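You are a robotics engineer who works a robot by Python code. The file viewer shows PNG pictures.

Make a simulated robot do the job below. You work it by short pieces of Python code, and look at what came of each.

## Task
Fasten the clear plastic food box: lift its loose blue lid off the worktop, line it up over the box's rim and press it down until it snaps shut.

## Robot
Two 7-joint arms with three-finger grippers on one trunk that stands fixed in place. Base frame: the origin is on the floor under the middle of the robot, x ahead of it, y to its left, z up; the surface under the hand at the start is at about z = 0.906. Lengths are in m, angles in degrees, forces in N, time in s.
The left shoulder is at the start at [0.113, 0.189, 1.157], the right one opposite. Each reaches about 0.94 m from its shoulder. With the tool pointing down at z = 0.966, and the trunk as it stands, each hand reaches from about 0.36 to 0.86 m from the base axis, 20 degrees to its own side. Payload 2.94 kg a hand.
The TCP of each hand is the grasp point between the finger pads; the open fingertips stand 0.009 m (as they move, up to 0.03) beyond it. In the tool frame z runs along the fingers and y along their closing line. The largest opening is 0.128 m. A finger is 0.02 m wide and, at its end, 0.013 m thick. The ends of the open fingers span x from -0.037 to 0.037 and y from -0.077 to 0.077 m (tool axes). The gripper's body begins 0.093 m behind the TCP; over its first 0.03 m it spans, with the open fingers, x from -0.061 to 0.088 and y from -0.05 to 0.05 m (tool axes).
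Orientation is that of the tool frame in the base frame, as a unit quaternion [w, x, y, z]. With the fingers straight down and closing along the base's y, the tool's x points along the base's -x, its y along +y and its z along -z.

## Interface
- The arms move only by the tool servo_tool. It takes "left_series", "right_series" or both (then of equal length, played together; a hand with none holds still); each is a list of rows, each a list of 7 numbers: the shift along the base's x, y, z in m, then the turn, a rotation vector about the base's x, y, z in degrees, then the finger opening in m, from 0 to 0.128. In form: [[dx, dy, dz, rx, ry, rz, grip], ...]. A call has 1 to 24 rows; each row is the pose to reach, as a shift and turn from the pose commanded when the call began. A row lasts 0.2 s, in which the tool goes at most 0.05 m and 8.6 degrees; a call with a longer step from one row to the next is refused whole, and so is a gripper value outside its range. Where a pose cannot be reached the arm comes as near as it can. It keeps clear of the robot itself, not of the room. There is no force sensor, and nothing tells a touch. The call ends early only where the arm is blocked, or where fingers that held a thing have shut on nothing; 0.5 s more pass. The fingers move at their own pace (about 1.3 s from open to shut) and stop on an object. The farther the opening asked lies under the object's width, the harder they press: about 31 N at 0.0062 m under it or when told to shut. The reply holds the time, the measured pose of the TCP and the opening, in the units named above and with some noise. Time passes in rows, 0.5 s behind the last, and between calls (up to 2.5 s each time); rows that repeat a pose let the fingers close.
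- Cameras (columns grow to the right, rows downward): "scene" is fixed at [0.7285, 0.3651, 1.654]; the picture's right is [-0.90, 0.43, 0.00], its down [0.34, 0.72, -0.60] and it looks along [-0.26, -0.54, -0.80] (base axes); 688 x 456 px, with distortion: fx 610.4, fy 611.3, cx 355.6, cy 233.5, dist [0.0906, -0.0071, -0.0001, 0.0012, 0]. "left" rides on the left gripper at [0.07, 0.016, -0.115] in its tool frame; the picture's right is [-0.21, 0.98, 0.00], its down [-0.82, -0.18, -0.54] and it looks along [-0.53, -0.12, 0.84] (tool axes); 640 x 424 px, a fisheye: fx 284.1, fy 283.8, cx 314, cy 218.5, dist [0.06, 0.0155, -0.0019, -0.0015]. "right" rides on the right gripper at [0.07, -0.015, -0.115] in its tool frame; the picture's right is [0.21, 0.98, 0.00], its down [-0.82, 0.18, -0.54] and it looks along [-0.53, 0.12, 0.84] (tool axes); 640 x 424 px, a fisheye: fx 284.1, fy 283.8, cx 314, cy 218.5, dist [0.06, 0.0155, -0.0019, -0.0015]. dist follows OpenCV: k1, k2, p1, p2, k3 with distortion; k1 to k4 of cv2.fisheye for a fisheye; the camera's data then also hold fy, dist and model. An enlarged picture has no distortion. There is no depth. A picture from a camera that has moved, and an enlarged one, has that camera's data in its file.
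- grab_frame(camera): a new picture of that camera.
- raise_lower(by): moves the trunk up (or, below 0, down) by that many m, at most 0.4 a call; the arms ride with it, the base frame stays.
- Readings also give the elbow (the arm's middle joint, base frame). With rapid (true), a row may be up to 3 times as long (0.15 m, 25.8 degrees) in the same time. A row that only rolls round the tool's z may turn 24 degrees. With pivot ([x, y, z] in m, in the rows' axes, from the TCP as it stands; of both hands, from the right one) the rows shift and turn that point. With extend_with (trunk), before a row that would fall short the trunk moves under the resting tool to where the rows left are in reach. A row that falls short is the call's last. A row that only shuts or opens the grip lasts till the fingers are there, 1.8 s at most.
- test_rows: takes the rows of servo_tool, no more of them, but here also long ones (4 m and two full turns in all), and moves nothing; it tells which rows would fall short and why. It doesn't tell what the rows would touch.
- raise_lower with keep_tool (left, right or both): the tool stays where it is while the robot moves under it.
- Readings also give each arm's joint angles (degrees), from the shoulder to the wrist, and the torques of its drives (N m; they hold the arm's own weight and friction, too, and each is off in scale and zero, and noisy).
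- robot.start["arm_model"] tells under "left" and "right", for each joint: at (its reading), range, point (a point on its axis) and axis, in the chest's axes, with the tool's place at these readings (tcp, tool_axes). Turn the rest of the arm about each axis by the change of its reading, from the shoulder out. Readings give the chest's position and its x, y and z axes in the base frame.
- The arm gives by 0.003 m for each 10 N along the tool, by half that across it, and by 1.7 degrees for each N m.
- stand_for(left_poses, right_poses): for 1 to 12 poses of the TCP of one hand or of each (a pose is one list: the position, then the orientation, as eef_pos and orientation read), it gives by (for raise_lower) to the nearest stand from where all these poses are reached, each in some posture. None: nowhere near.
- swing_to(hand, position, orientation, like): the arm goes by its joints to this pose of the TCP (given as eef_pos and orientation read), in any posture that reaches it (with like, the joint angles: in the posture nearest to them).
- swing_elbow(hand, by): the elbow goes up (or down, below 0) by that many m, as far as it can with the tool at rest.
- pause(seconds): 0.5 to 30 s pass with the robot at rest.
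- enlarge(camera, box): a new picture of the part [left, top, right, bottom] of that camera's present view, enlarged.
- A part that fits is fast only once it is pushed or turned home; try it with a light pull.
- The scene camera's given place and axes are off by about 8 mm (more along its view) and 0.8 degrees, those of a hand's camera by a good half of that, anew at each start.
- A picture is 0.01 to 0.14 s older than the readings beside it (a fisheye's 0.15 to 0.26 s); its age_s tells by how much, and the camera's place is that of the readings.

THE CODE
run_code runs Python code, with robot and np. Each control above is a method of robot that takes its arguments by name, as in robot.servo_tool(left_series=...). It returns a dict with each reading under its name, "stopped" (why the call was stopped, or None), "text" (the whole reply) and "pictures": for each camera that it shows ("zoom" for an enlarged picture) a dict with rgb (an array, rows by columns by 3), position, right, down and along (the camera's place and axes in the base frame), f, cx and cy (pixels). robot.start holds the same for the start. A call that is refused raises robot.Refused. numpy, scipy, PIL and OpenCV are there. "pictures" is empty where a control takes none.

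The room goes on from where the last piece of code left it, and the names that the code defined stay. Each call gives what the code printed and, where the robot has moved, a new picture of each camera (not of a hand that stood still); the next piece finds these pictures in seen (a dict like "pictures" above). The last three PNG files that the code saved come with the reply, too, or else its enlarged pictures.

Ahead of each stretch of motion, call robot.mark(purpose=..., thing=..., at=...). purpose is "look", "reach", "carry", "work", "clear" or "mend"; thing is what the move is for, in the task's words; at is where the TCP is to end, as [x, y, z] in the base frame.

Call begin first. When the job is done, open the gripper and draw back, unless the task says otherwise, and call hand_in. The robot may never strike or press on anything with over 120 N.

Request:
begin()

```text
The code runs in /workdir/runs/start0.
time_s: 0.0
left_eef_pos: [0.451, 0.1867, 1.1677]
left_orientation: [0.0, 0.0, 1.0, 0.0]
left_grip_width: 0.1282
left_joint angles: [119.4, 81.6, -44.3, 116.9, 119.4, -115.2, 72.8]
left_joint torques: [12.17, 2.72, 12.29, -3.24, -0.01, -0.12, 0.06]
left_elbow: [0.3375, 0.4661, 1.2466]
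right_eef_pos: [0.5605, -0.2029, 1.1846]
right_orientation: [0.0, 0.001, 1.0, 0.002]
right_grip_width: 0.1282
right_joint angles: [128.4, 76.1, -59.3, 95.0, -70.4, 115.2, -125.3]
right_joint torques: [20.63, 3.85, 9.23, -4.36, -0.4, 0.28, -0.18]
right_elbow: [0.362, -0.4302, 1.2704]
trunk travel left (down, up): [-0.357, 0.19]
chest position: [0.064, -0.0003, 1.151]
chest axes: [[0.8516, -0.0002, -0.5242], [0.0002, 1.0, 0.0], [0.5242, -0.0001, 0.8516]]
at 0 s; pictures: scene, right, left
```

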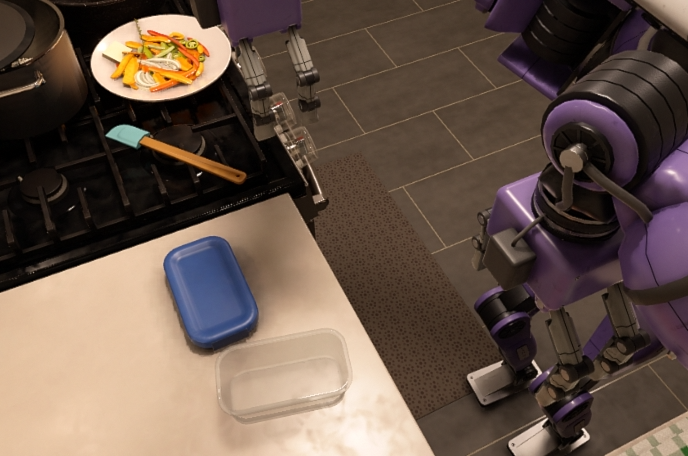

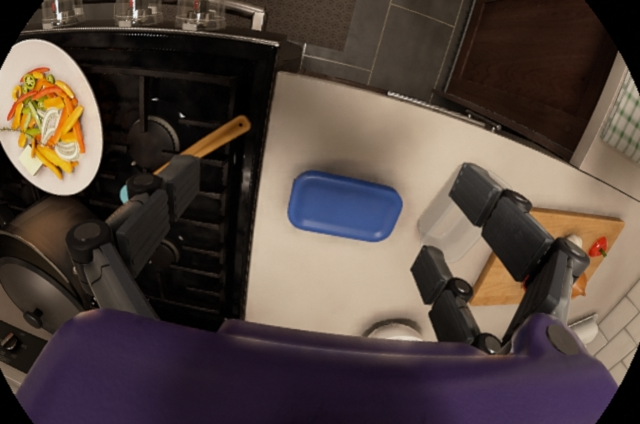

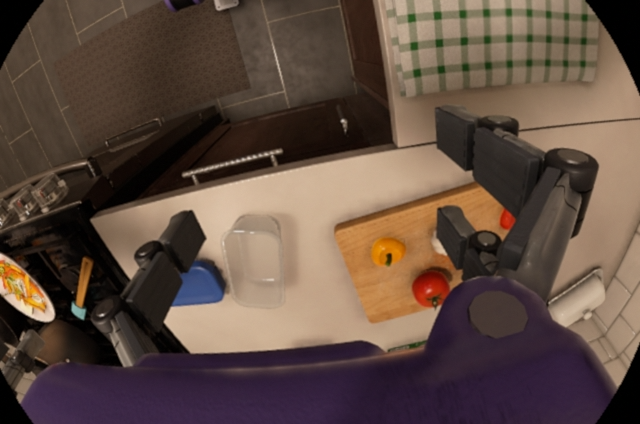

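```python
import json
print(robot.start.keys())
for k,v in robot.start['pictures'].items():
    print(k,{a:(b if a!='rgb' else b.shape) for a,b in v.items()})
print(robot.start['arm_model'])
z1=robot.enlarge(camera='scene',box=[140,215,370,435])
z2=robot.enlarge(camera='right',box=[270,140,490,290])
z3=robot.enlarge(camera='left',box=[160,190,320,330])
for z in (z1,z2,z3):
    print({a:(b if a!='rgb' else b.shape) for a,b in z['pictures']['zoom'].items()})
    print(z['text'])
```

```text
dict_keys(['stopped', 'text', 'time_s', 'left_eef_pos', 'left_orientation', 'left_grip_width', 'left_joint angles', 'left_joint torques', 'left_elbow', 'right_eef_pos', 'right_orientation', 'right_grip_width', 'right_joint angles', 'right_joint torques', 'right_elbow', 'trunk travel left (down, up)', 'chest position', 'chest axes', 'pictures', 'arm_model'])
scene {'position': array([0.7285, 0.3651, 1.654 ]), 'right': array([-0.9016,  0.4326,  0.    ]), 'down': array([ 0.3449,  0.7189, -0.6035]), 'along': array([-0.261 , -0.5441, -0.7974]), 'f': 610.4, 'cx': 355.6, 'cy': 233.5, 'fy': 611.3, 'dist': array([ 0.0906, -0.0071, -0.0001,  0.0012,  0.    ]), 'model': 'radial', 'age_s': 0.115, 'rgb': (456, 688, 3)}
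right {'position': array([ 0.4899, -0.2168,  1.2995]), 'right': array([-2.131e-01,  9.771e-01,  8.000e-04]), 'down': array([0.822 , 0.1789, 0.5406]), 'along': array([ 0.5281,  0.1158, -0.8413]), 'f': 284.1, 'cx': 314.0, 'cy': 218.5, 'fy': 283.8, 'dist': array([ 0.06  ,  0.0155, -0.0019, -0.0015]), 'model': 'fisheye', 'age_s': 0.193, 'rgb': (424, 640, 3)}
left {'position': array([0.3815, 0.2012, 1.2833]), 'right': array([ 2.135e-01,  9.769e-01, -1.000e-04]), 'down': array([ 0.8218, -0.1795,  0.5407]), 'along': array([ 0.5282, -0.1156, -0.8412]), 'f': 284.1, 'cx': 314.0, 'cy': 218.5, 'fy': 283.8, 'dist': array([ 0.06  ,  0.0155, -0.0019, -0.0015]), 'model': 'fisheye', 'age_s': 0.211, 'rgb': (424, 640, 3)}
{'left': {'at': [119.45, 81.64, -44.28, 116.92, 119.35, -115.17, 72.81], 'range': [[-66.0, 170.0], [-23.0, 147.0], [-147.0, 147.0], [2.0, 144.0], [-164.0, 164.0], [-115.0, 115.0], [-172.0, 172.0]], 'point': [[0.02, 0.1256, 0.0], [0.0388, 0.1891, 0.0307], [0.0798, 0.2763, 0.082], [0.1817, 0.4624, 0.2266], [0.1955, 0.3838, 0.3051], [0.1966, 0.1863, 0.4201], [0.2255, 0.1863, 0.3733]], 'axis': [[0.0, -0.9553, -0.2955], [-0.4916, -0.2574, 0.8319], [-0.3756, -0.7992, -0.4692], [0.9057, -0.2092, -0.3687], [-0.0051, 0.8642, -0.5031], [-0.8134, -0.2962, -0.5006], [-0.5243, 0.0006, 0.8516]], 'slides': [False, False, False, False, False, False, False], 'tcp': [0.3214, 0.1862, 0.2174], 'tool_axes': [[-0.8516, -0.0008, -0.5243], [-0.0004, 1.0, -0.0009], [0.5243, -0.0006, -0.8516]]}, 'right': {'at': [128.45, 76.12, -59.25, 94.97, -70.42, 115.16, -125.29], 'range': [[-66.0, 170.0], [-23.0, 147.0], [-147.0, 147.0], [2.0, 144.0], [-164.0, 164.0], [-115.0, 115.0], [-172.0, 172.0]], 'point': [[0.02, -0.1256, 0.0], [0.0369, -0.1883, 0.0334], [0.081, -0.2673, 0.0945], [0.1921, -0.4304, 0.2587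], [0.2293, -0.3718, 0.3465], [0.2802, -0.2034, 0.4922], [0.3091, -0.2033, 0.4454]], 'axis': [[0.0, -0.9553, 0.2955], [0.6218, -0.2314, -0.7482], [0.4042, -0.7235, 0.5596], [-0.8773, -0.1336, 0.4609], [0.2227, 0.7375, 0.6376], [-0.6945, 0.579, -0.4271], [0.5245, 0.0012, -0.8514]], 'slides': [False, False, False, False, False, False, False], 'tcp': [0.405, -0.2031, 0.2896], 'tool_axes': [[-0.8514, 0.0016, -0.5245], [0.0007, 1.0, 0.0019], [0.5245, 0.0012, -0.8514]]}}
{'position': array([0.7285, 0.3651, 1.654 ]), 'right': array([-0.9016,  0.4326,  0.    ]), 'down': array([ 0.3449,  0.7189, -0.6035]), 'along': array([-0.261 , -0.5441, -0.7974]), 'f': 1267.6, 'cx': 550.6, 'cy': 38.3, 'age_s': 0.115, 'rgb': (452, 688, 3)}
2.08 times; it has an f, cx and cy of its own
{'position': array([ 0.4899, -0.2168,  1.2995]), 'right': array([-2.131e-01,  9.771e-01,  8.000e-04]), 'down': array([0.822 , 0.1789, 0.5406]), 'along': array([ 0.5281,  0.1158, -0.8413]), 'f': 738.4, 'cx': 117.3, 'cy': 330.6, 'age_s': 0.193, 'rgb': (640, 640, 3)}
2.60 times; it has an f, cx and cy of its own
{'position': array([0.3815, 0.2012, 1.2833]), 'right': array([ 2.135e-01,  9.769e-01, -1.000e-04]), 'down': array([ 0.8218, -0.1795,  0.5407]), 'along': array([ 0.5282, -0.1156, -0.8412]), 'f': 1001.7, 'cx': 617.9, 'cy': 150.6, 'age_s': 0.211, 'rgb': (640, 640, 3)}
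3.53 times; it has an f, cx and cy of its own
at 0 s; pictures: 002_zoom.png, 003_zoom.png, 004_zoom.png
```

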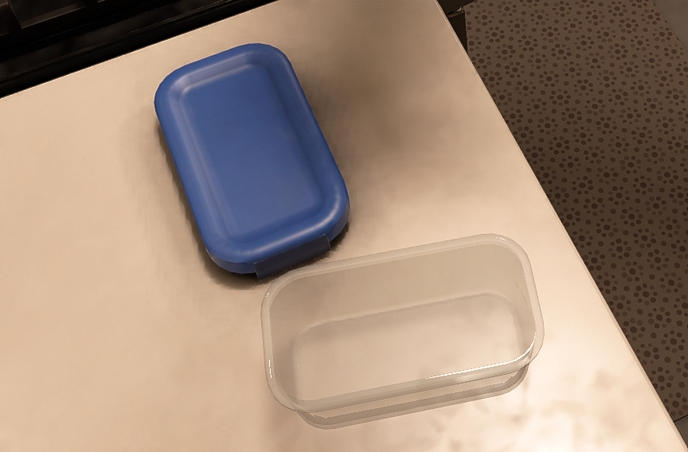

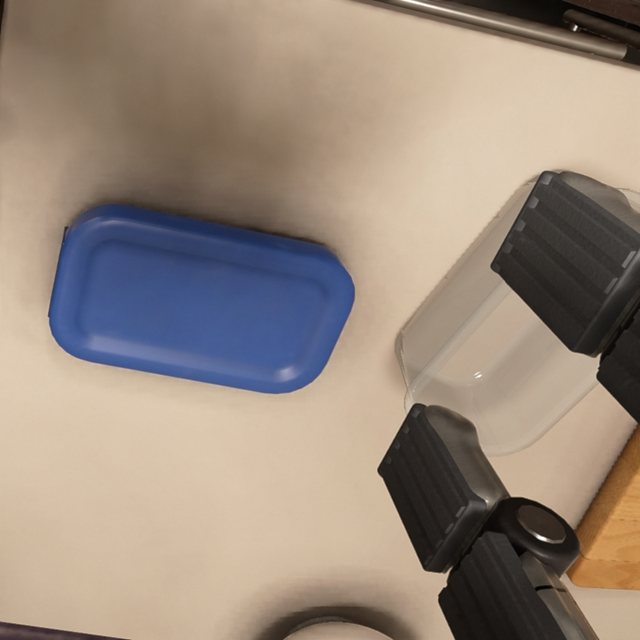

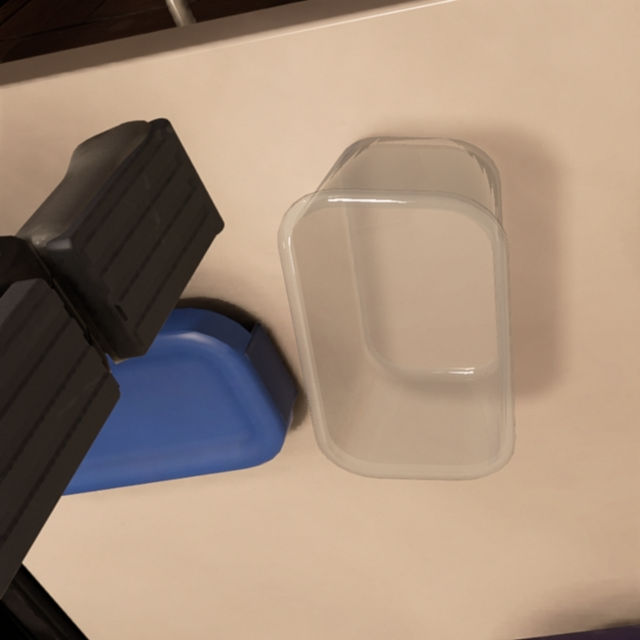

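```python
import cv2
from PIL import Image
from scipy.spatial.transform import Rotation as Rot
from scipy.optimize import least_squares
def camR(c): return np.array([c['right'],c['down'],c['along']],float)
def ray(c,uv):
    uv=np.atleast_2d(np.array(uv,float))
    K=np.array([[c['f'],0,c['cx']],[0,c.get('fy',c['f']),c['cy']],[0,0,1]])
    m=c.get('model')
    if m=='fisheye': n=cv2.fisheye.undistortPoints(uv[:,None,:],K,np.array(c['dist']))[:,0]
    elif m=='radial': n=cv2.undistortPoints(uv[:,None,:],K,np.array(c['dist']))[:,0]
    else: n=(uv-[c['cx'],c['cy']])/c['f']
    d=np.c_[n,np.ones(len(n))]@camR(c)
    return d/np.linalg.norm(d,axis=1)[:,None]
def onz(c,uv,z):
    d=ray(c,uv);p=np.array(c['position'])
    return p+d*((z-p[2])/d[:,2])[:,None]
def proj(c,P):
    P=np.atleast_2d(P);q=(P-c['position'])@camR(c).T
    K=np.array([[c['f'],0,c['cx']],[0,c.get('fy',c['f']),c['cy']],[0,0,1]])
    m=c.get('model')
    if m=='fisheye': return cv2.fisheye.projectPoints(q[:,None,:].astype(float),np.zeros(3),np.zeros(3),K,np.array(c['dist']))[0][:,0]
    if m=='radial': return cv2.projectPoints(q.astype(float),np.zeros(3),np.zeros(3),K,np.array(c['dist']))[0][:,0]
    return q[:,:2]/q[:,2:]*c['f']+[c['cx'],c['cy']]
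def zoom(cam,box): return robot.enlarge(camera=cam,box=box)['pictures']['zoom']
Z1,Z2,Z3=[z['pictures']['zoom'] for z in (z1,z2,z3)]
SL=zoom('scene',[130,228,310,358])
SB=zoom('scene',[205,320,365,430])
RL=zoom('right',[280,160,410,255])
np.set_printoptions(precision=4,suppress=True)
print(onz(Z1,[[155,100],[265,45],[350,205],[235,265]],0.92))
print(onz(Z2,[[90,210],[55,340],[290,393],[352,280]],0.92))
for z in (0.96,0.98,1.0):
    print(z,onz(Z1,[[275,285],[510,238],[535,360],[280,405]],z),onz(Z3,[[335,465],[290,205],[497,215],[505,470]],z))
```

```text
[[ 0.7615 -0.2067  0.92  ]
 [ 0.6771 -0.2196  0.92  ]
 [ 0.6674 -0.0686  0.92  ]
 [ 0.7489 -0.0591  0.92  ]]
[[ 0.6539 -0.1962  0.92  ]
 [ 0.743  -0.2006  0.92  ]
 [ 0.7512 -0.0453  0.92  ]
 [ 0.6645 -0.0378  0.92  ]]
0.96 [[ 0.7301 -0.0129  0.96  ]
 [ 0.5903  0.0193  0.96  ]
 [ 0.61    0.0972  0.96  ]
 [ 0.7508  0.0592  0.96  ]] [[ 0.731  -0.0144  0.96  ]
 [ 0.5818  0.0239  0.96  ]
 [ 0.6041  0.103   0.96  ]
 [ 0.7519  0.0644  0.96  ]]
0.98 [[ 0.7301 -0.002   0.98  ]
 [ 0.5942  0.0293  0.98  ]
 [ 0.6134  0.1049  0.98  ]
 [ 0.7502  0.068   0.98  ]] [[ 0.7094 -0.0011  0.98  ]
 [ 0.5694  0.0349  0.98  ]
 [ 0.5903  0.109   0.98  ]
 [ 0.729   0.0729  0.98  ]]
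1.0 [[0.73   0.0089 1.    ]
 [0.5982 0.0392 1.    ]
 [0.6168 0.1126 1.    ]
 [0.7495 0.0768 1.    ]] [[0.6877 0.0123 1.    ]
 [0.557  0.0459 1.    ]
 [0.5766 0.1151 1.    ]
 [0.7061 0.0813 1.    ]]
at 0 s; pictures: 005_zoom.png, 006_zoom.png, 007_zoom.png
```

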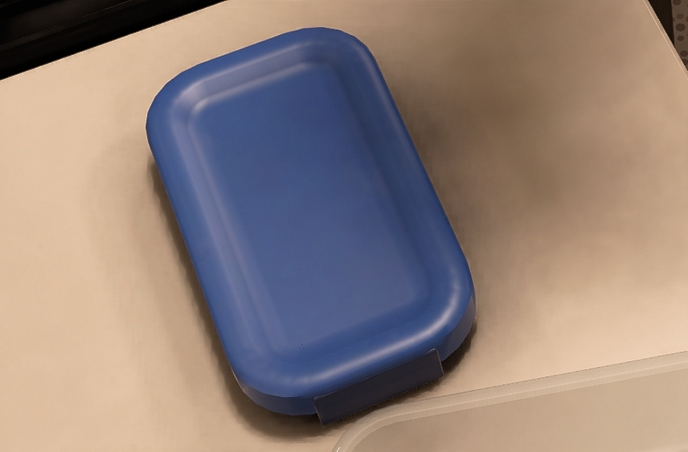

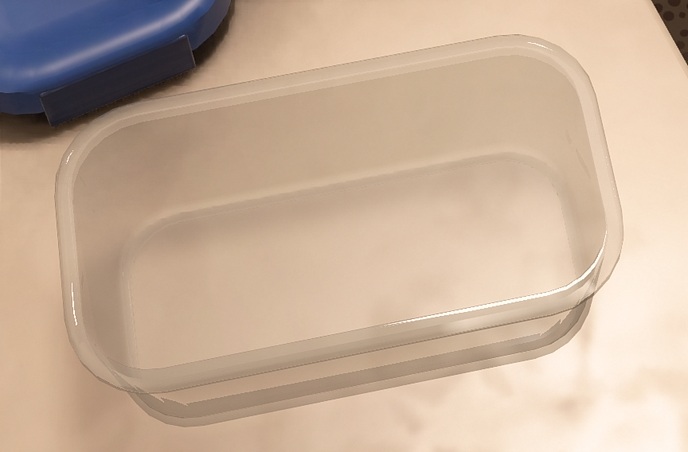

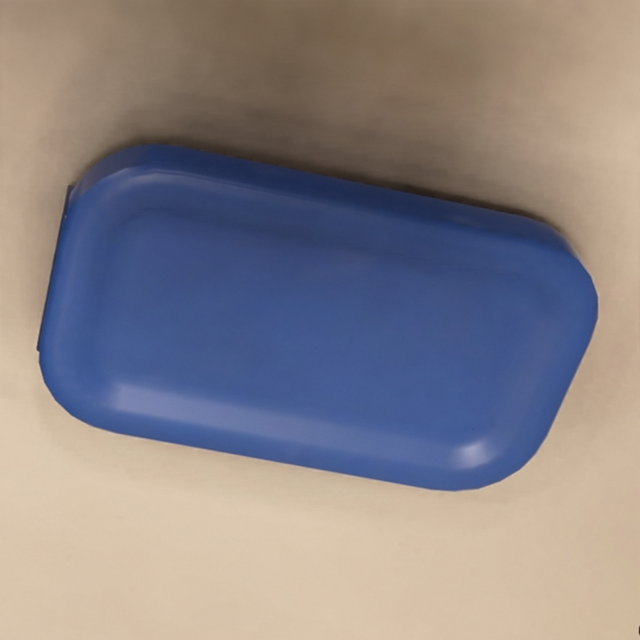

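```python
def rr(L,W,r,n=12):
    P=[]
    for k,(sx,sy) in enumerate([(1,1),(-1,1),(-1,-1),(1,-1)]):
        for a in np.linspace(0,np.pi/2,n)+k*np.pi/2:
            P.append([sx*(L/2-r)+r*np.cos(a),sy*(W/2-r)+r*np.sin(a)])
    return np.array(P)
def place(P2,x,y,yaw,z):
    c,s=np.cos(np.radians(yaw)),np.sin(np.radians(yaw))
    return np.c_[x+c*P2[:,0]-s*P2[:,1],y+s*P2[:,0]+c*P2[:,1],np.zeros(len(P2))+z]
def lidpts(L,W,r,h,fil=0.005):
    out=[np.c_[rr(L,W,r),np.zeros(48)]]
    for a in np.radians([0,22,45,67,90]):
        d=fil*(1-np.cos(a))
        out.append(np.c_[rr(L-2*d,W-2*d,r-d),np.zeros(48)+h-fil+fil*np.sin(a)])
    return np.vstack(out)
def bluemask(rgb):
    f=rgb.astype(float)
    m=((f[...,2]-f[...,0])>4)&(f[...,2]>1.12*f[...,0])
    m=cv2.morphologyEx(m.astype(np.uint8),cv2.MORPH_OPEN,np.ones((3,3)))
    m=cv2.morphologyEx(m,cv2.MORPH_CLOSE,np.ones((5,5)))
    return m
def bluecont(rgb,seed):
    m=bluemask(rgb)
    cs,_=cv2.findContours(m,cv2.RETR_EXTERNAL,cv2.CHAIN_APPROX_NONE)
    for c in cs:
        if cv2.pointPolygonTest(c,tuple(map(float,seed)),False)>0: return c[:,0].astype(float)
from scipy.spatial import ConvexHull
def sd_hull(uv,pts):
    H=ConvexHull(uv)
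    return (pts@H.equations[:,:2].T+H.equations[:,2]).max(1)
def draw(c,polys,name,pts=None,scale=1):
    im=cv2.resize(np.ascontiguousarray(c['rgb']),None,fx=scale,fy=scale,interpolation=cv2.INTER_CUBIC)
    for uv,col in polys:
        cv2.polylines(im,[(((uv+.5)*scale-.5)*16).round().astype(np.int32)],True,col,1,cv2.LINE_AA,4)
    if pts is not None:
        for p in pts: cv2.circle(im,tuple((((np.array(p)+.5)*scale-.5)*16).round().astype(int)),16,(255,0,0),-1,cv2.LINE_AA,4)
    Image.fromarray(im).save(name)
def hull(uv): return uv[ConvexHull(uv).vertices]
cR=bluecont(RL['rgb'],(320,320))[::6]; cS=bluecont(SL['rgb'],(320,220))[::6]
cR=cR[~((cR[:,0]<80)&(cR[:,1]>175)&(cR[:,1]<360))]
cS=cS[~((cS[:,0]>312)&(cS[:,0]<450)&(cS[:,1]>345))]
def lidW(p,h):
    q=lidpts(p[3],p[4],p[5],h); return place(q[:,:2],p[0],p[1],p[2],0.906+q[:,2])
for c,ct,nm in ((RL,cR,'a'),(SL,cS,'b')):
    for h in (0.014,0.018,0.022):
        s=least_squares(lambda p:sd_hull(proj(c,lidW(p,h)),ct),[0.705,-0.125,87,0.17,0.10,0.025],x_scale=[.01,.01,5,.01,.01,.01],loss='soft_l1')
        print(nm,h,s.x,np.std(s.fun))
        if h==0.018: draw(c,[(hull(proj(c,lidW(s.x,h))),(0,255,0))],nm+'.png',ct)
print(onz(SL,[[322,423],[443,374]],0.906))
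for z in (0.92,0.924,0.928): print(onz(SL,[[314,399],[438,349]],z))
```

```text
a 0.014 [ 0.7048 -0.1187 89.7834  0.1797  0.1043  0.0335] 0.8900243436937798
a 0.018 [ 0.7034 -0.1193 89.8784  0.1771  0.1015  0.0319] 0.618849428609028
a 0.022 [ 0.702  -0.12   89.9823  0.1745  0.0987  0.0305] 0.7110495409192658
b 0.014 [ 0.7142 -0.1436 90.493   0.1724  0.0983  0.0305] 1.953028452810524
b 0.018 [ 0.7143 -0.1419 90.5132  0.1694  0.0978  0.0303] 1.8892513731578222
b 0.022 [ 0.7143 -0.1401 90.5441  0.1663  0.0973  0.03  ] 1.8373879695019169
[[ 0.7383 -0.0515  0.906 ]
 [ 0.6893 -0.0513  0.906 ]]
[[ 0.7378 -0.0546  0.92  ]
 [ 0.6882 -0.0545  0.92  ]]
[[ 0.7378 -0.0524  0.924 ]
 [ 0.6884 -0.0522  0.924 ]]
[[ 0.7377 -0.0501  0.928 ]
 [ 0.6886 -0.0499  0.928 ]]
at 0 s; pictures: a.png, b.png
```

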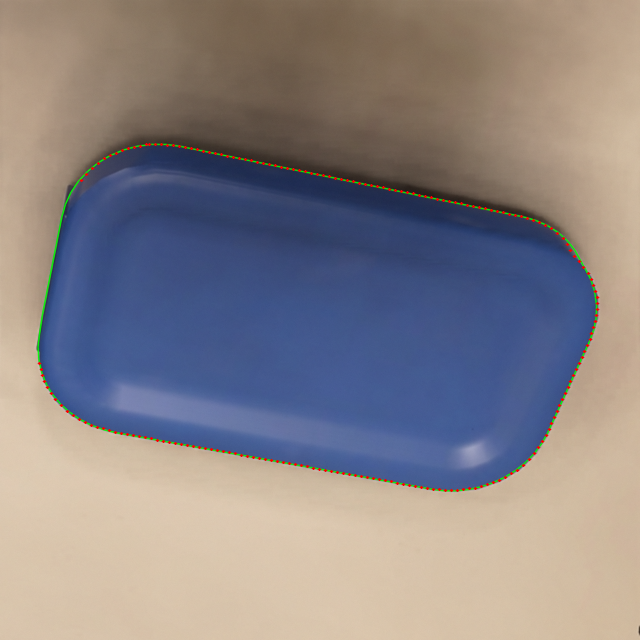

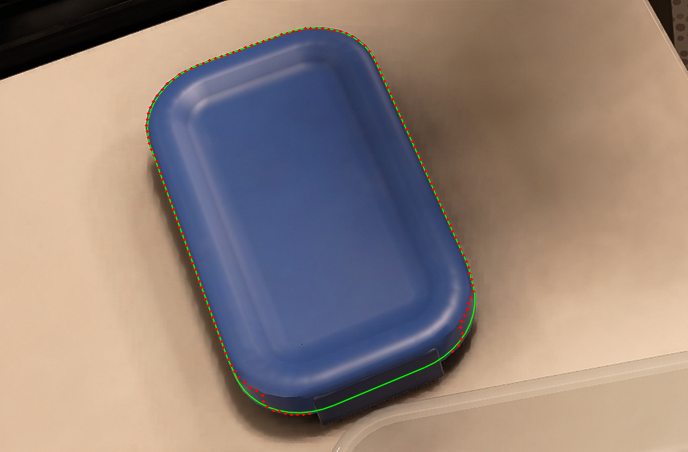

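```python
S0,R0,L0=[robot.start['pictures'][k] for k in ('scene','right','left')]
print('round thing',onz(R0,[[368,335],[395,322],[422,338]],0.906))
print('corner',onz(R0,[[278,72]],0.906),onz(S0,[[289,194]],0.906),onz(L0,[[91,219]],0.906))
def quat(yaw):
    q=(Rot.from_euler('z',yaw,degrees=True)*Rot.from_quat([0,1,0,0])).as_quat(); return [q[3],q[0],q[1],q[2]]
p0=np.array(robot.start['right_eef_pos'])
way=[([0.705,-0.125,1.03],-90),([0.705,-0.125,0.925],-90),([0.705,-0.125,1.02],-90),([0.667,0.044,1.03],-14.5),([0.667,0.044,0.97],-14.5)]
print(robot.test_rows(right_series=[[*(np.array(p)-p0),0,0,y,0.128] for p,y in way])['text'])
print(robot.stand_for(right_poses=[[*p,*quat(y)] for p,y in way])['text'])
for c,n in ((S0,'s'),(R0,'r'),(L0,'l')): draw(c,[],n+'.png',scale=2)
```

```text
round thing [[1.0369 0.0365 0.906 ]
 [0.977  0.0828 0.906 ]
 [1.0345 0.1859 0.906 ]]
corner [[ 0.5235 -0.2575  0.906 ]] [[ 0.5461 -0.2638  0.906 ]] [[ 0.5292 -0.2643  0.906 ]]
every row is in reach
by: 0.0
at 0 s; pictures: scene, s.png, r.png, l.png
```

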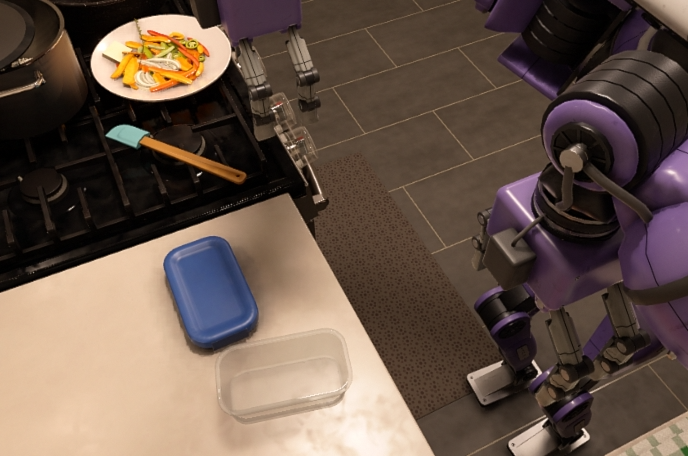

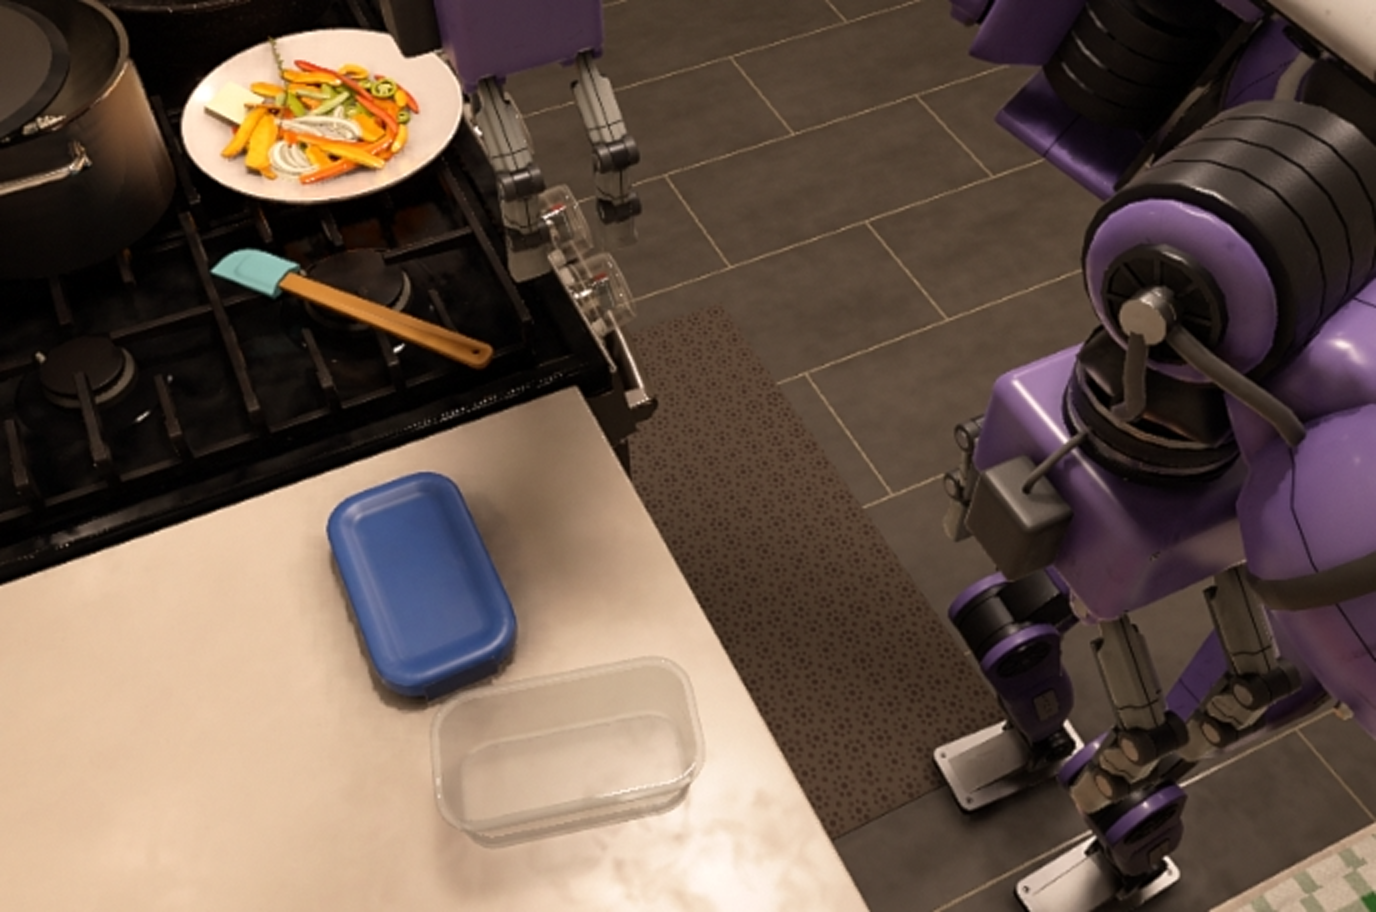

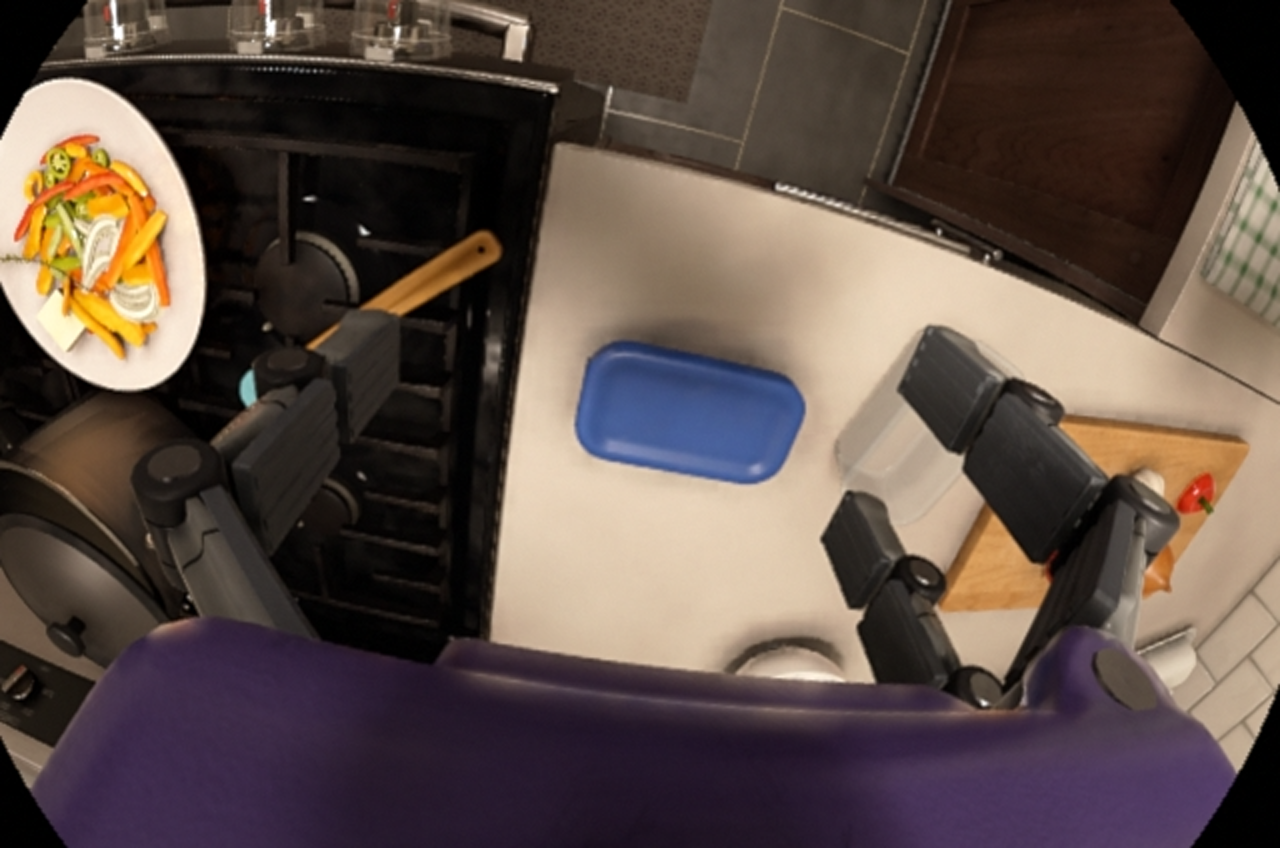

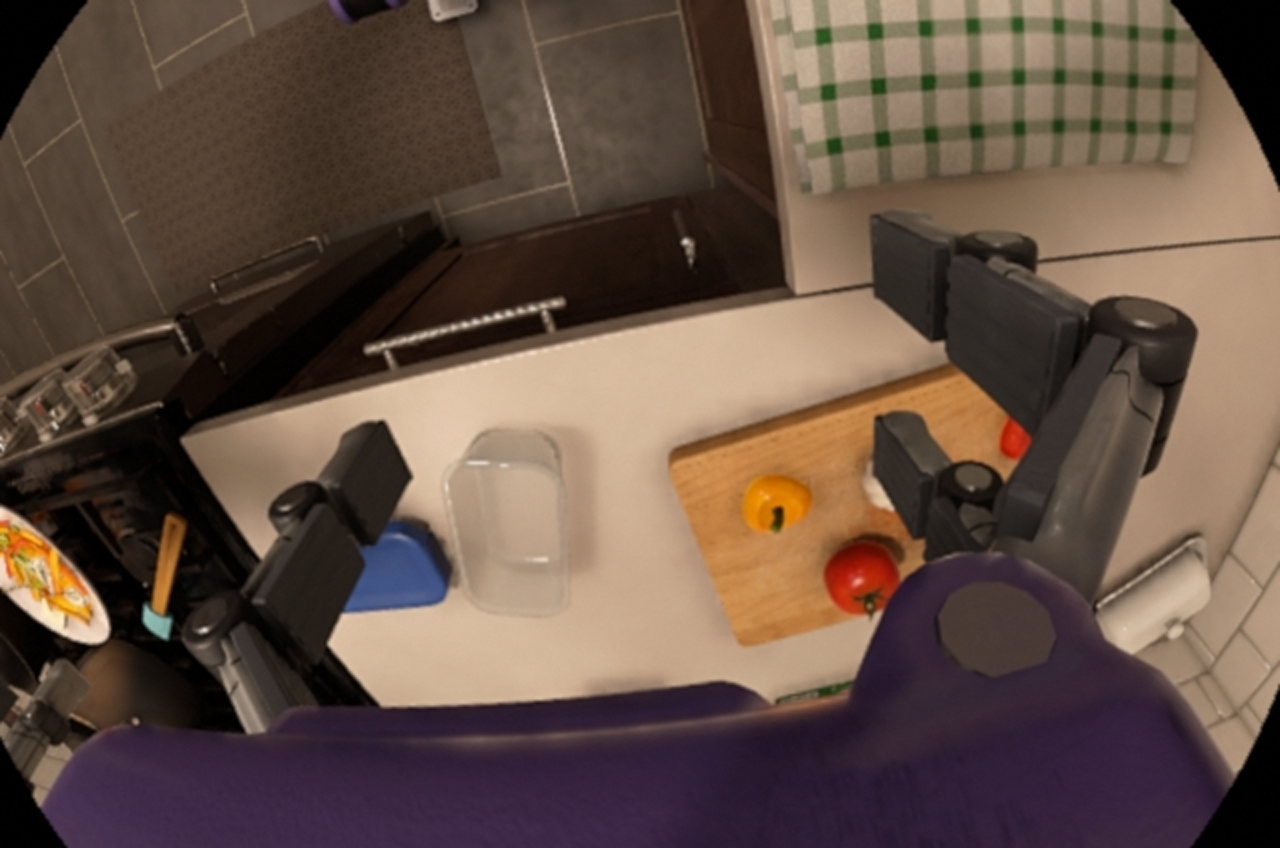

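```python
RA=zoom('right',[215,45,325,150]); RB=zoom('right',[300,0,470,110])
cmd={'p':p0.copy(),'R':Rot.identity(),'g':0.128}
log=[]
def rows_for(pts,g=None):
    # pts: list of (pos, Rot rel. to start orientation, grip)
    return [[*(np.array(p)-cmd['p']),*((R*cmd['R'].inv()).as_rotvec(degrees=True)),gg] for p,R,gg in pts]
def send(pts):
    r=robot.servo_tool(right_series=[[float(x) for x in row] for row in rows_for(pts)])
    cmd['p'],cmd['R'],cmd['g']=np.array(pts[-1][0],float),pts[-1][1],pts[-1][2]
    log.append(r)
    q=r['right_orientation'];Rm=Rot.from_quat([q[1],q[2],q[3],q[0]])*Rot.from_quat([0,1,0,0]).inv()
    print('t',r['time_s'],'stop',r['stopped'],'cmd',cmd['p'],'pos',r['right_eef_pos'],'rpy',Rm.as_euler('xyz',degrees=True),'grip',r['right_grip_width'])
    print('  q',r['right_joint angles'],'tau',r['right_joint torques'],'left',r['left_eef_pos'])
    return r
def Rz(a): return Rot.from_euler('z',a,degrees=True)
def line(p,R,g,n):
    out=[];dv=(R*cmd['R'].inv()).as_rotvec()
    for i in range(1,n+1):
        t=i/n;s=0.5*t+0.5*(3*t*t-2*t**3)
        out.append((cmd['p']+(np.array(p)-cmd['p'])*s,Rot.from_rotvec(dv*s)*cmd['R'],g))
    return out
robot.mark(purpose='reach',thing='blue lid',at=[0.705,-0.124,1.01])
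r1=send(line([0.705,-0.124,1.01],Rz(-90),0.128,14))
print(r1['text'])
```

```text
t 3.3 stop None cmd [ 0.705 -0.124  1.01 ] pos [0.7056, -0.1232, 1.0102] rpy [  0.       0.     -90.3242] grip 0.1282
  q [124.9, 56.3, -80.5, 72.1, -79.6, 92.7, -46.0] tau [28.54, 7.46, 10.21, -2.34, -0.44, 0.06, -0.18] left [0.4511, 0.1868, 1.1677]
time_s: 3.3
left_eef_pos: [0.4511, 0.1868, 1.1677]
left_orientation: [0.0, 0.0, 1.0, 0.0]
left_grip_width: 0.1282
left_joint angles: [119.4, 81.6, -44.3, 117.0, 119.3, -115.1, 72.8]
left_joint torques: [11.56, 3.24, 12.44, -3.22, 0.03, -0.05, -0.14]
left_elbow: [0.3383, 0.4638, 1.2488]
right_eef_pos: [0.7056, -0.1232, 1.0102]
right_orientation: [0.0, 0.709, 0.705, 0.0]
right_grip_width: 0.1282
right_joint angles: [124.9, 56.3, -80.5, 72.1, -79.6, 92.7, -46.0]
right_joint torques: [28.54, 7.46, 10.21, -2.34, -0.44, 0.06, -0.18]
right_elbow: [0.441, -0.3326, 1.2264]
right joints allow a turn about the tool's z of: [40.0, -120.0]
trunk travel left (down, up): [-0.357, 0.19]
chest position: [0.0642, 0.0011, 1.1504]
chest axes: [[0.8519, -0.0001, -0.5238], [0.0, 1.0, -0.0001], [0.5238, 0.0001, 0.8519]]
at 3 s; pictures: scene, right, 011_zoom.png, 012_zoom.png
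```

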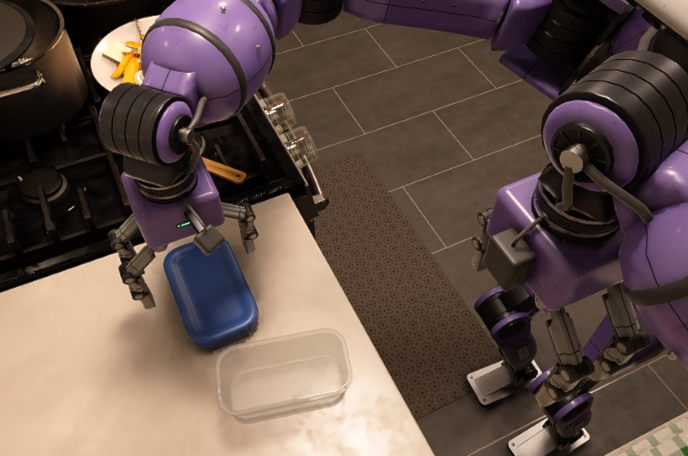

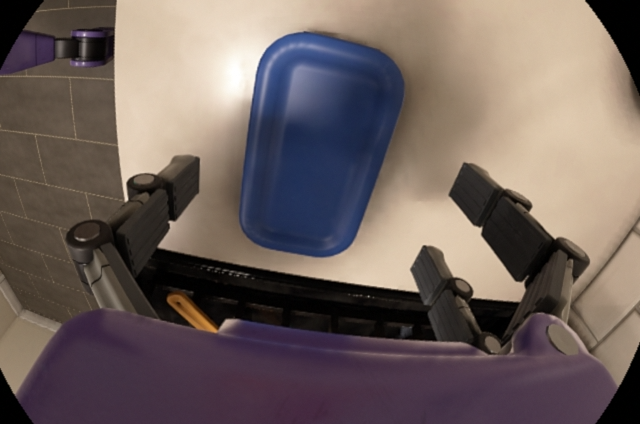

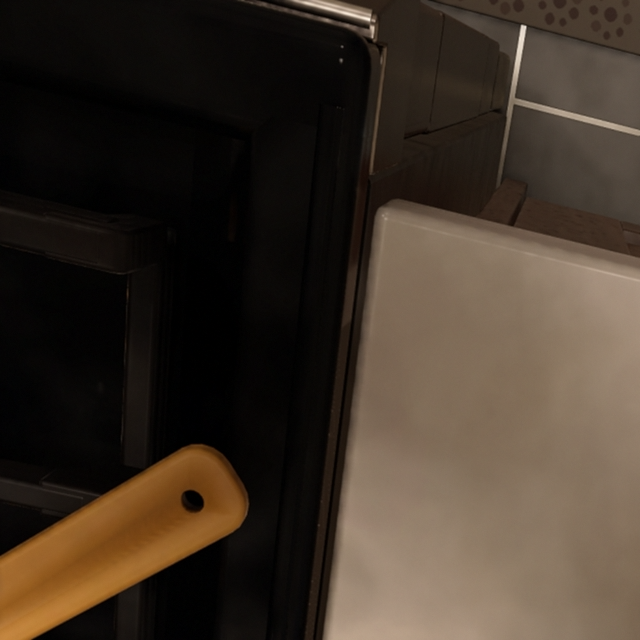

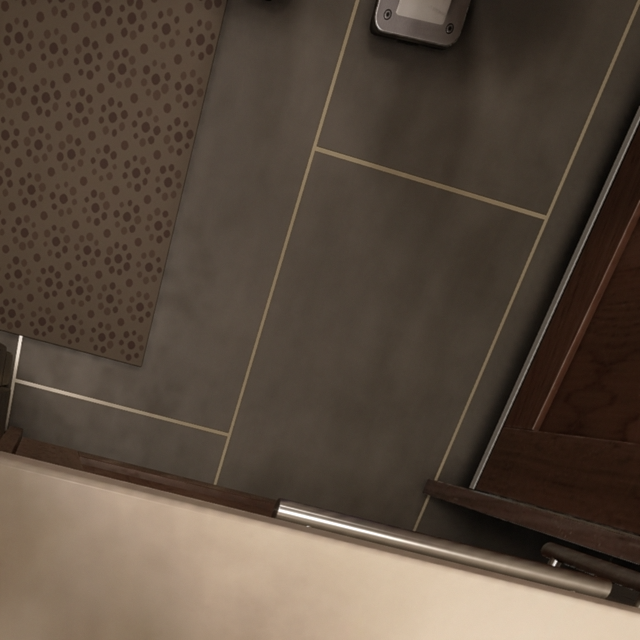

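```python
R1=seen['right'];S1=seen['scene']
RL1=zoom('right',[225,20,420,270])
RF1=zoom('right',[395,150,525,320])
RF2=zoom('right',[140,140,230,240])
c1=bluecont(RL1['rgb'],(320,320))[::6]
for h in (0.014,0.018,0.022):
    s=least_squares(lambda p:sd_hull(proj(RL1,lidW(p,h)),c1),[0.705,-0.125,87,0.17,0.10,0.025],x_scale=[.01,.01,5,.01,.01,.01],loss='soft_l1')
    print(h,s.x,np.std(s.fun))
    if h==0.018: draw(RL1,[(hull(proj(RL1,lidW(s.x,h))),(0,255,0))],'a.png',c1)
def toolpose(r,h='right'):
    q=r[h+'_orientation'];return np.array(r[h+'_eef_pos']),Rot.from_quat([q[1],q[2],q[3],q[0]])
tp,tR=toolpose(r1)
print('cam in tool',tR.inv().apply(RL1['position']-tp),tR.inv().apply(camR(RL1)))
tp0,tR0=toolpose(robot.start)
print('cam in tool',tR0.inv().apply(RL['position']-tp0),tR0.inv().apply(camR(RL)))
def tip(x0,x1,y0,y1): return tp+tR.apply([[x0,y0,.009],[x1,y0,.009],[x1,y1,.009],[x0,y1,.009]])
tips=[tip(.017,.037,.064,.077),tip(-.017,-.037,.064,.077),tip(-.01,.01,-.064,-.077)]
draw(RF1,[(proj(RF1,t),(0,255,0)) for t in tips],'b.png');draw(RF2,[(proj(RF2,t),(0,255,0)) for t in tips],'c.png')
```

```text
0.014 [ 0.7072 -0.1305 89.5743  0.1859  0.1073  0.0328] 0.48960773629490095
0.018 [ 0.7068 -0.129  89.574   0.1823  0.1052  0.0321] 0.4900633914890868
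0.022 [ 0.7065 -0.1275 89.5736  0.1788  0.1031  0.0315] 0.49054495187272806
cam in tool [ 0.0722 -0.0151 -0.1141] [[ 0.2144  0.9767  0.0007]
 [-0.8219  0.1808 -0.5402]
 [-0.5278  0.1153  0.8415]]
cam in tool [ 0.0706 -0.0136 -0.115 ] [[ 0.2151  0.9767  0.0031]
 [-0.8216  0.1827 -0.5399]
 [-0.5279  0.1135  0.8418]]
at 3 s; pictures: a.png, b.png, c.png
```

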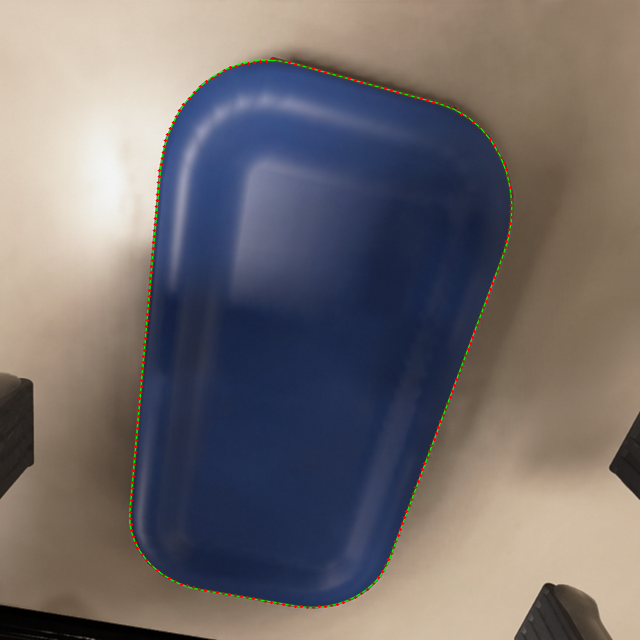

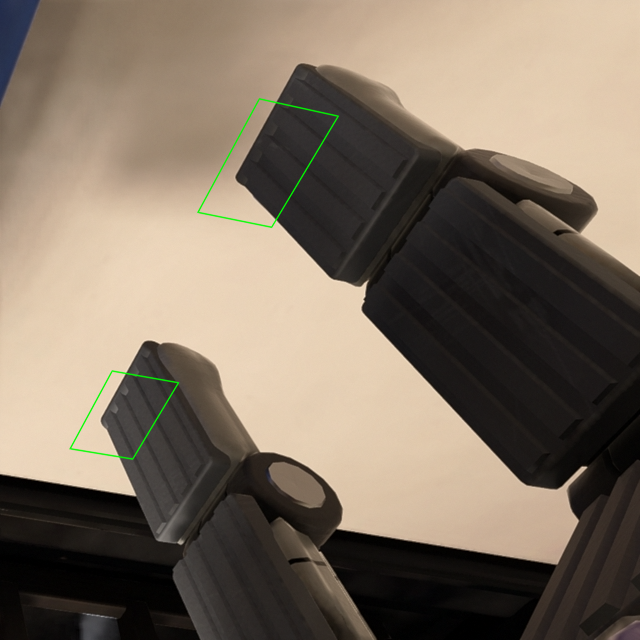

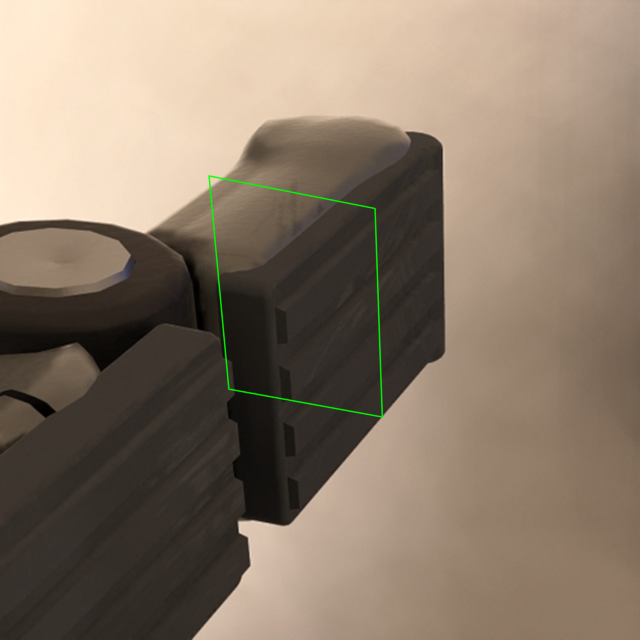

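```python
LF1=zoom('left',[410,90,520,280])
LF2=zoom('left',[140,195,230,290])
SF=zoom('scene',[95,185,275,320])
```

```text
at 3 s; pictures: 018_zoom.png, 019_zoom.png, 020_zoom.png
```

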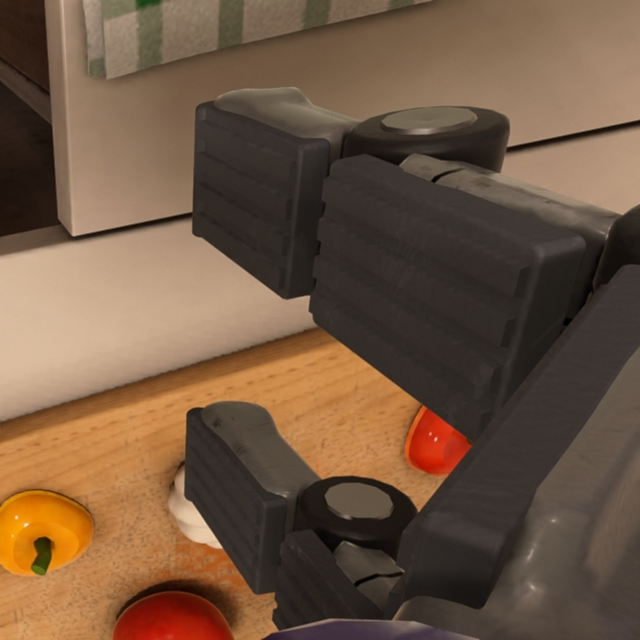

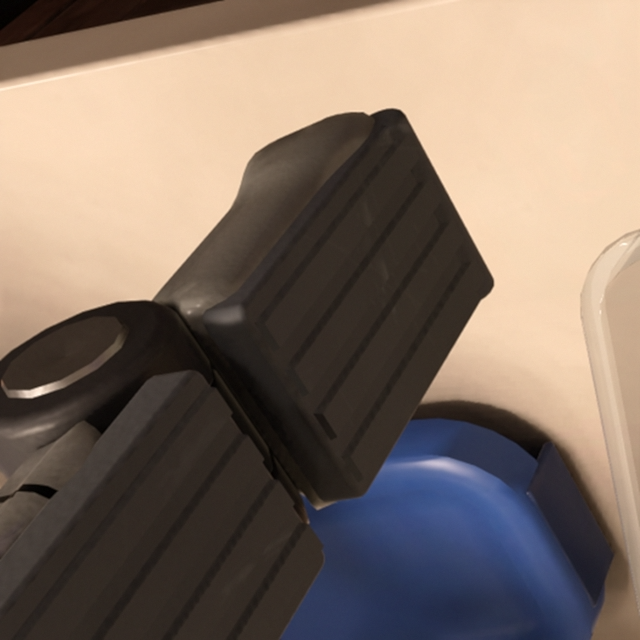

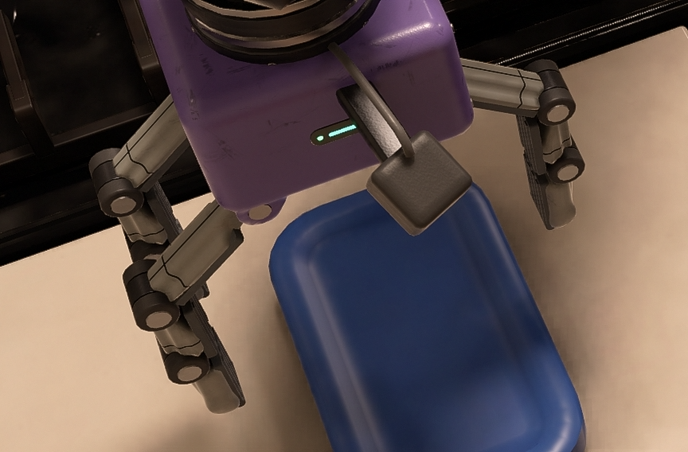

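```python
LT1=zoom('left',[200,0,360,125])
LT2=zoom('left',[5,0,170,240])
ST=zoom('scene',[220,20,520,260])
```

```text
at 3 s; pictures: 021_zoom.png, 022_zoom.png, 023_zoom.png
```

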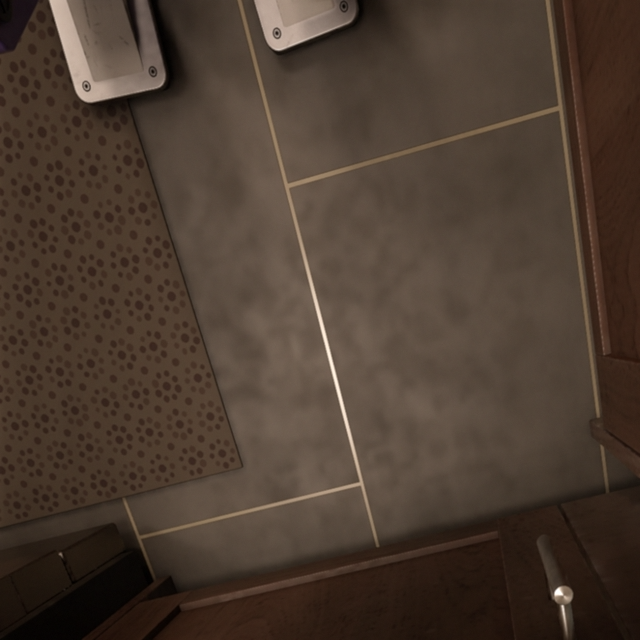

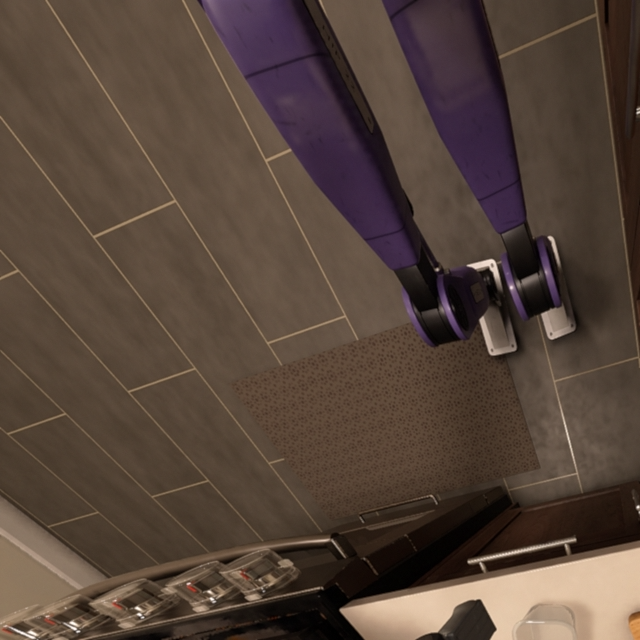

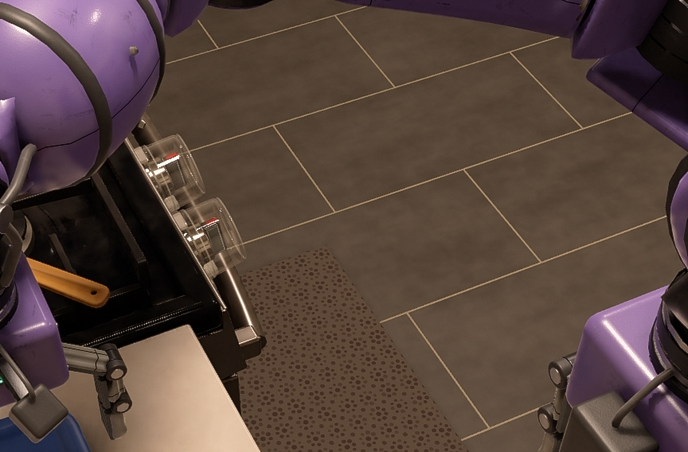

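```python
from scipy.ndimage import map_coordinates, gaussian_filter
# zero-offset mount of right camera in tool frame
Mn=np.array([[0.2141,0.9768,0],[-0.8217,0.1801,-0.5407],[-0.5282,0.1158,0.8412]]);Mn=Rot.from_matrix(Mn).as_matrix();mp=np.array([0.07,-0.0153,-0.115])
def corr(c,d):
    c=dict(c);R=camR(c);R=Rot.from_matrix(R).as_matrix()
    c['position']=np.array(c['position'])+d[:3]@R
    R2=Rot.from_rotvec(d[3:6],degrees=True).as_matrix()@R
    c['right'],c['down'],c['along']=R2;return c
def ontool(c,p,R):
    c=dict(c);c['position']=p+R.apply(mp);c['right'],c['down'],c['along']=R.apply(Mn);return c
def sameas(c,c0):
    c=dict(c)
    for k in ('position','right','down','along'): c[k]=c0[k]
    return c
Ml=Rot.from_matrix(np.array([[-0.2141,0.9768,0],[-0.8217,-0.1801,-0.5407],[-0.5282,-0.1158,0.8412]])).as_matrix()
lp=np.array([0.45105,0.18675,1.1677]);D0=Rot.from_quat([0,1,0,0])
Lc=dict(position=lp+D0.apply([0.07,0.0155,-0.115]));Lc['right'],Lc['down'],Lc['along']=D0.apply(Ml)
print(Lc,LF1['position'],L0['position'])
FT=np.array([[.037,.064,.009],[.017,.064,.009],[-.017,.064,.009],[-.037,.064,.009],[.01,-.064,.009],[-.01,-.064,.009]])
bS=np.array([(55,200),(58,240),(64,310),(72,345),(95,376),(130,391),(170,392),(300,364),(450,332),(555,309),(595,290),(616,262),(623,230),(612,170),(597,100),(580,65),(550,43),(515,34),(400,52),(250,77),(125,101),(90,121),(65,150)],float)
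bL=np.array([(278,235),(287,210),(305,195),(340,188),(400,190),(450,193),(480,204),(500,222),(508,250),(511,340),(515,430),(510,457),(495,472),(470,479),(420,478),(375,477),(345,469),(322,450),(312,425),(295,330)],float)
draw(SB,[],'a.png',bS,2);draw(Z3,[],'b.png',bL,2)
print(onz(ST,[(408,312),(489,429),(541,262),(464,170),(335,212),(274,125),(394,87),(335,15),(511,52),(582,128)],0))
print(onz(LT2,[(268,343),(346,317),(194,369),(129,391),(269,463),(207,481),(153,497),(66,414),(8,433),(98,513),(175,201),(95,236)],0))
```

```text
{'position': array([0.381 , 0.2022, 1.2827]), 'right': array([ 0.2141,  0.9768, -0.    ]), 'down': array([ 0.8217, -0.1801,  0.5407]), 'along': array([ 0.5282, -0.1158, -0.8412])} [0.3816 0.2013 1.2833] [0.3815 0.2012 1.2833]
[[-0.0603 -0.8813  0.    ]
 [-0.0586 -0.5793  0.    ]
 [-0.3576 -0.8836 -0.    ]
 [-0.355  -1.1804  0.    ]
 [-0.0551 -1.1843  0.    ]
 [-0.0549 -1.4847  0.    ]
 [-0.3512 -1.487   0.    ]
 [-0.3512 -1.7871  0.    ]
 [-0.6544 -1.4829  0.    ]
 [-0.6532 -1.1865  0.    ]]
[[-0.0911 -0.8651  0.    ]
 [-0.0896 -0.5653  0.    ]
 [-0.0898 -1.1743  0.    ]
 [-0.0904 -1.4633  0.    ]
 [ 0.2121 -1.1665  0.    ]
 [ 0.2132 -1.4762  0.    ]
 [ 0.2152 -1.7637  0.    ]
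 [-0.0872 -1.7688  0.    ]
 [-0.0892 -2.0607  0.    ]
 [ 0.2165 -2.0726  0.    ]
 [-0.394  -0.8694  0.    ]
 [-0.3933 -1.1618  0.    ]]
at 3 s; pictures: a.png, b.png
```

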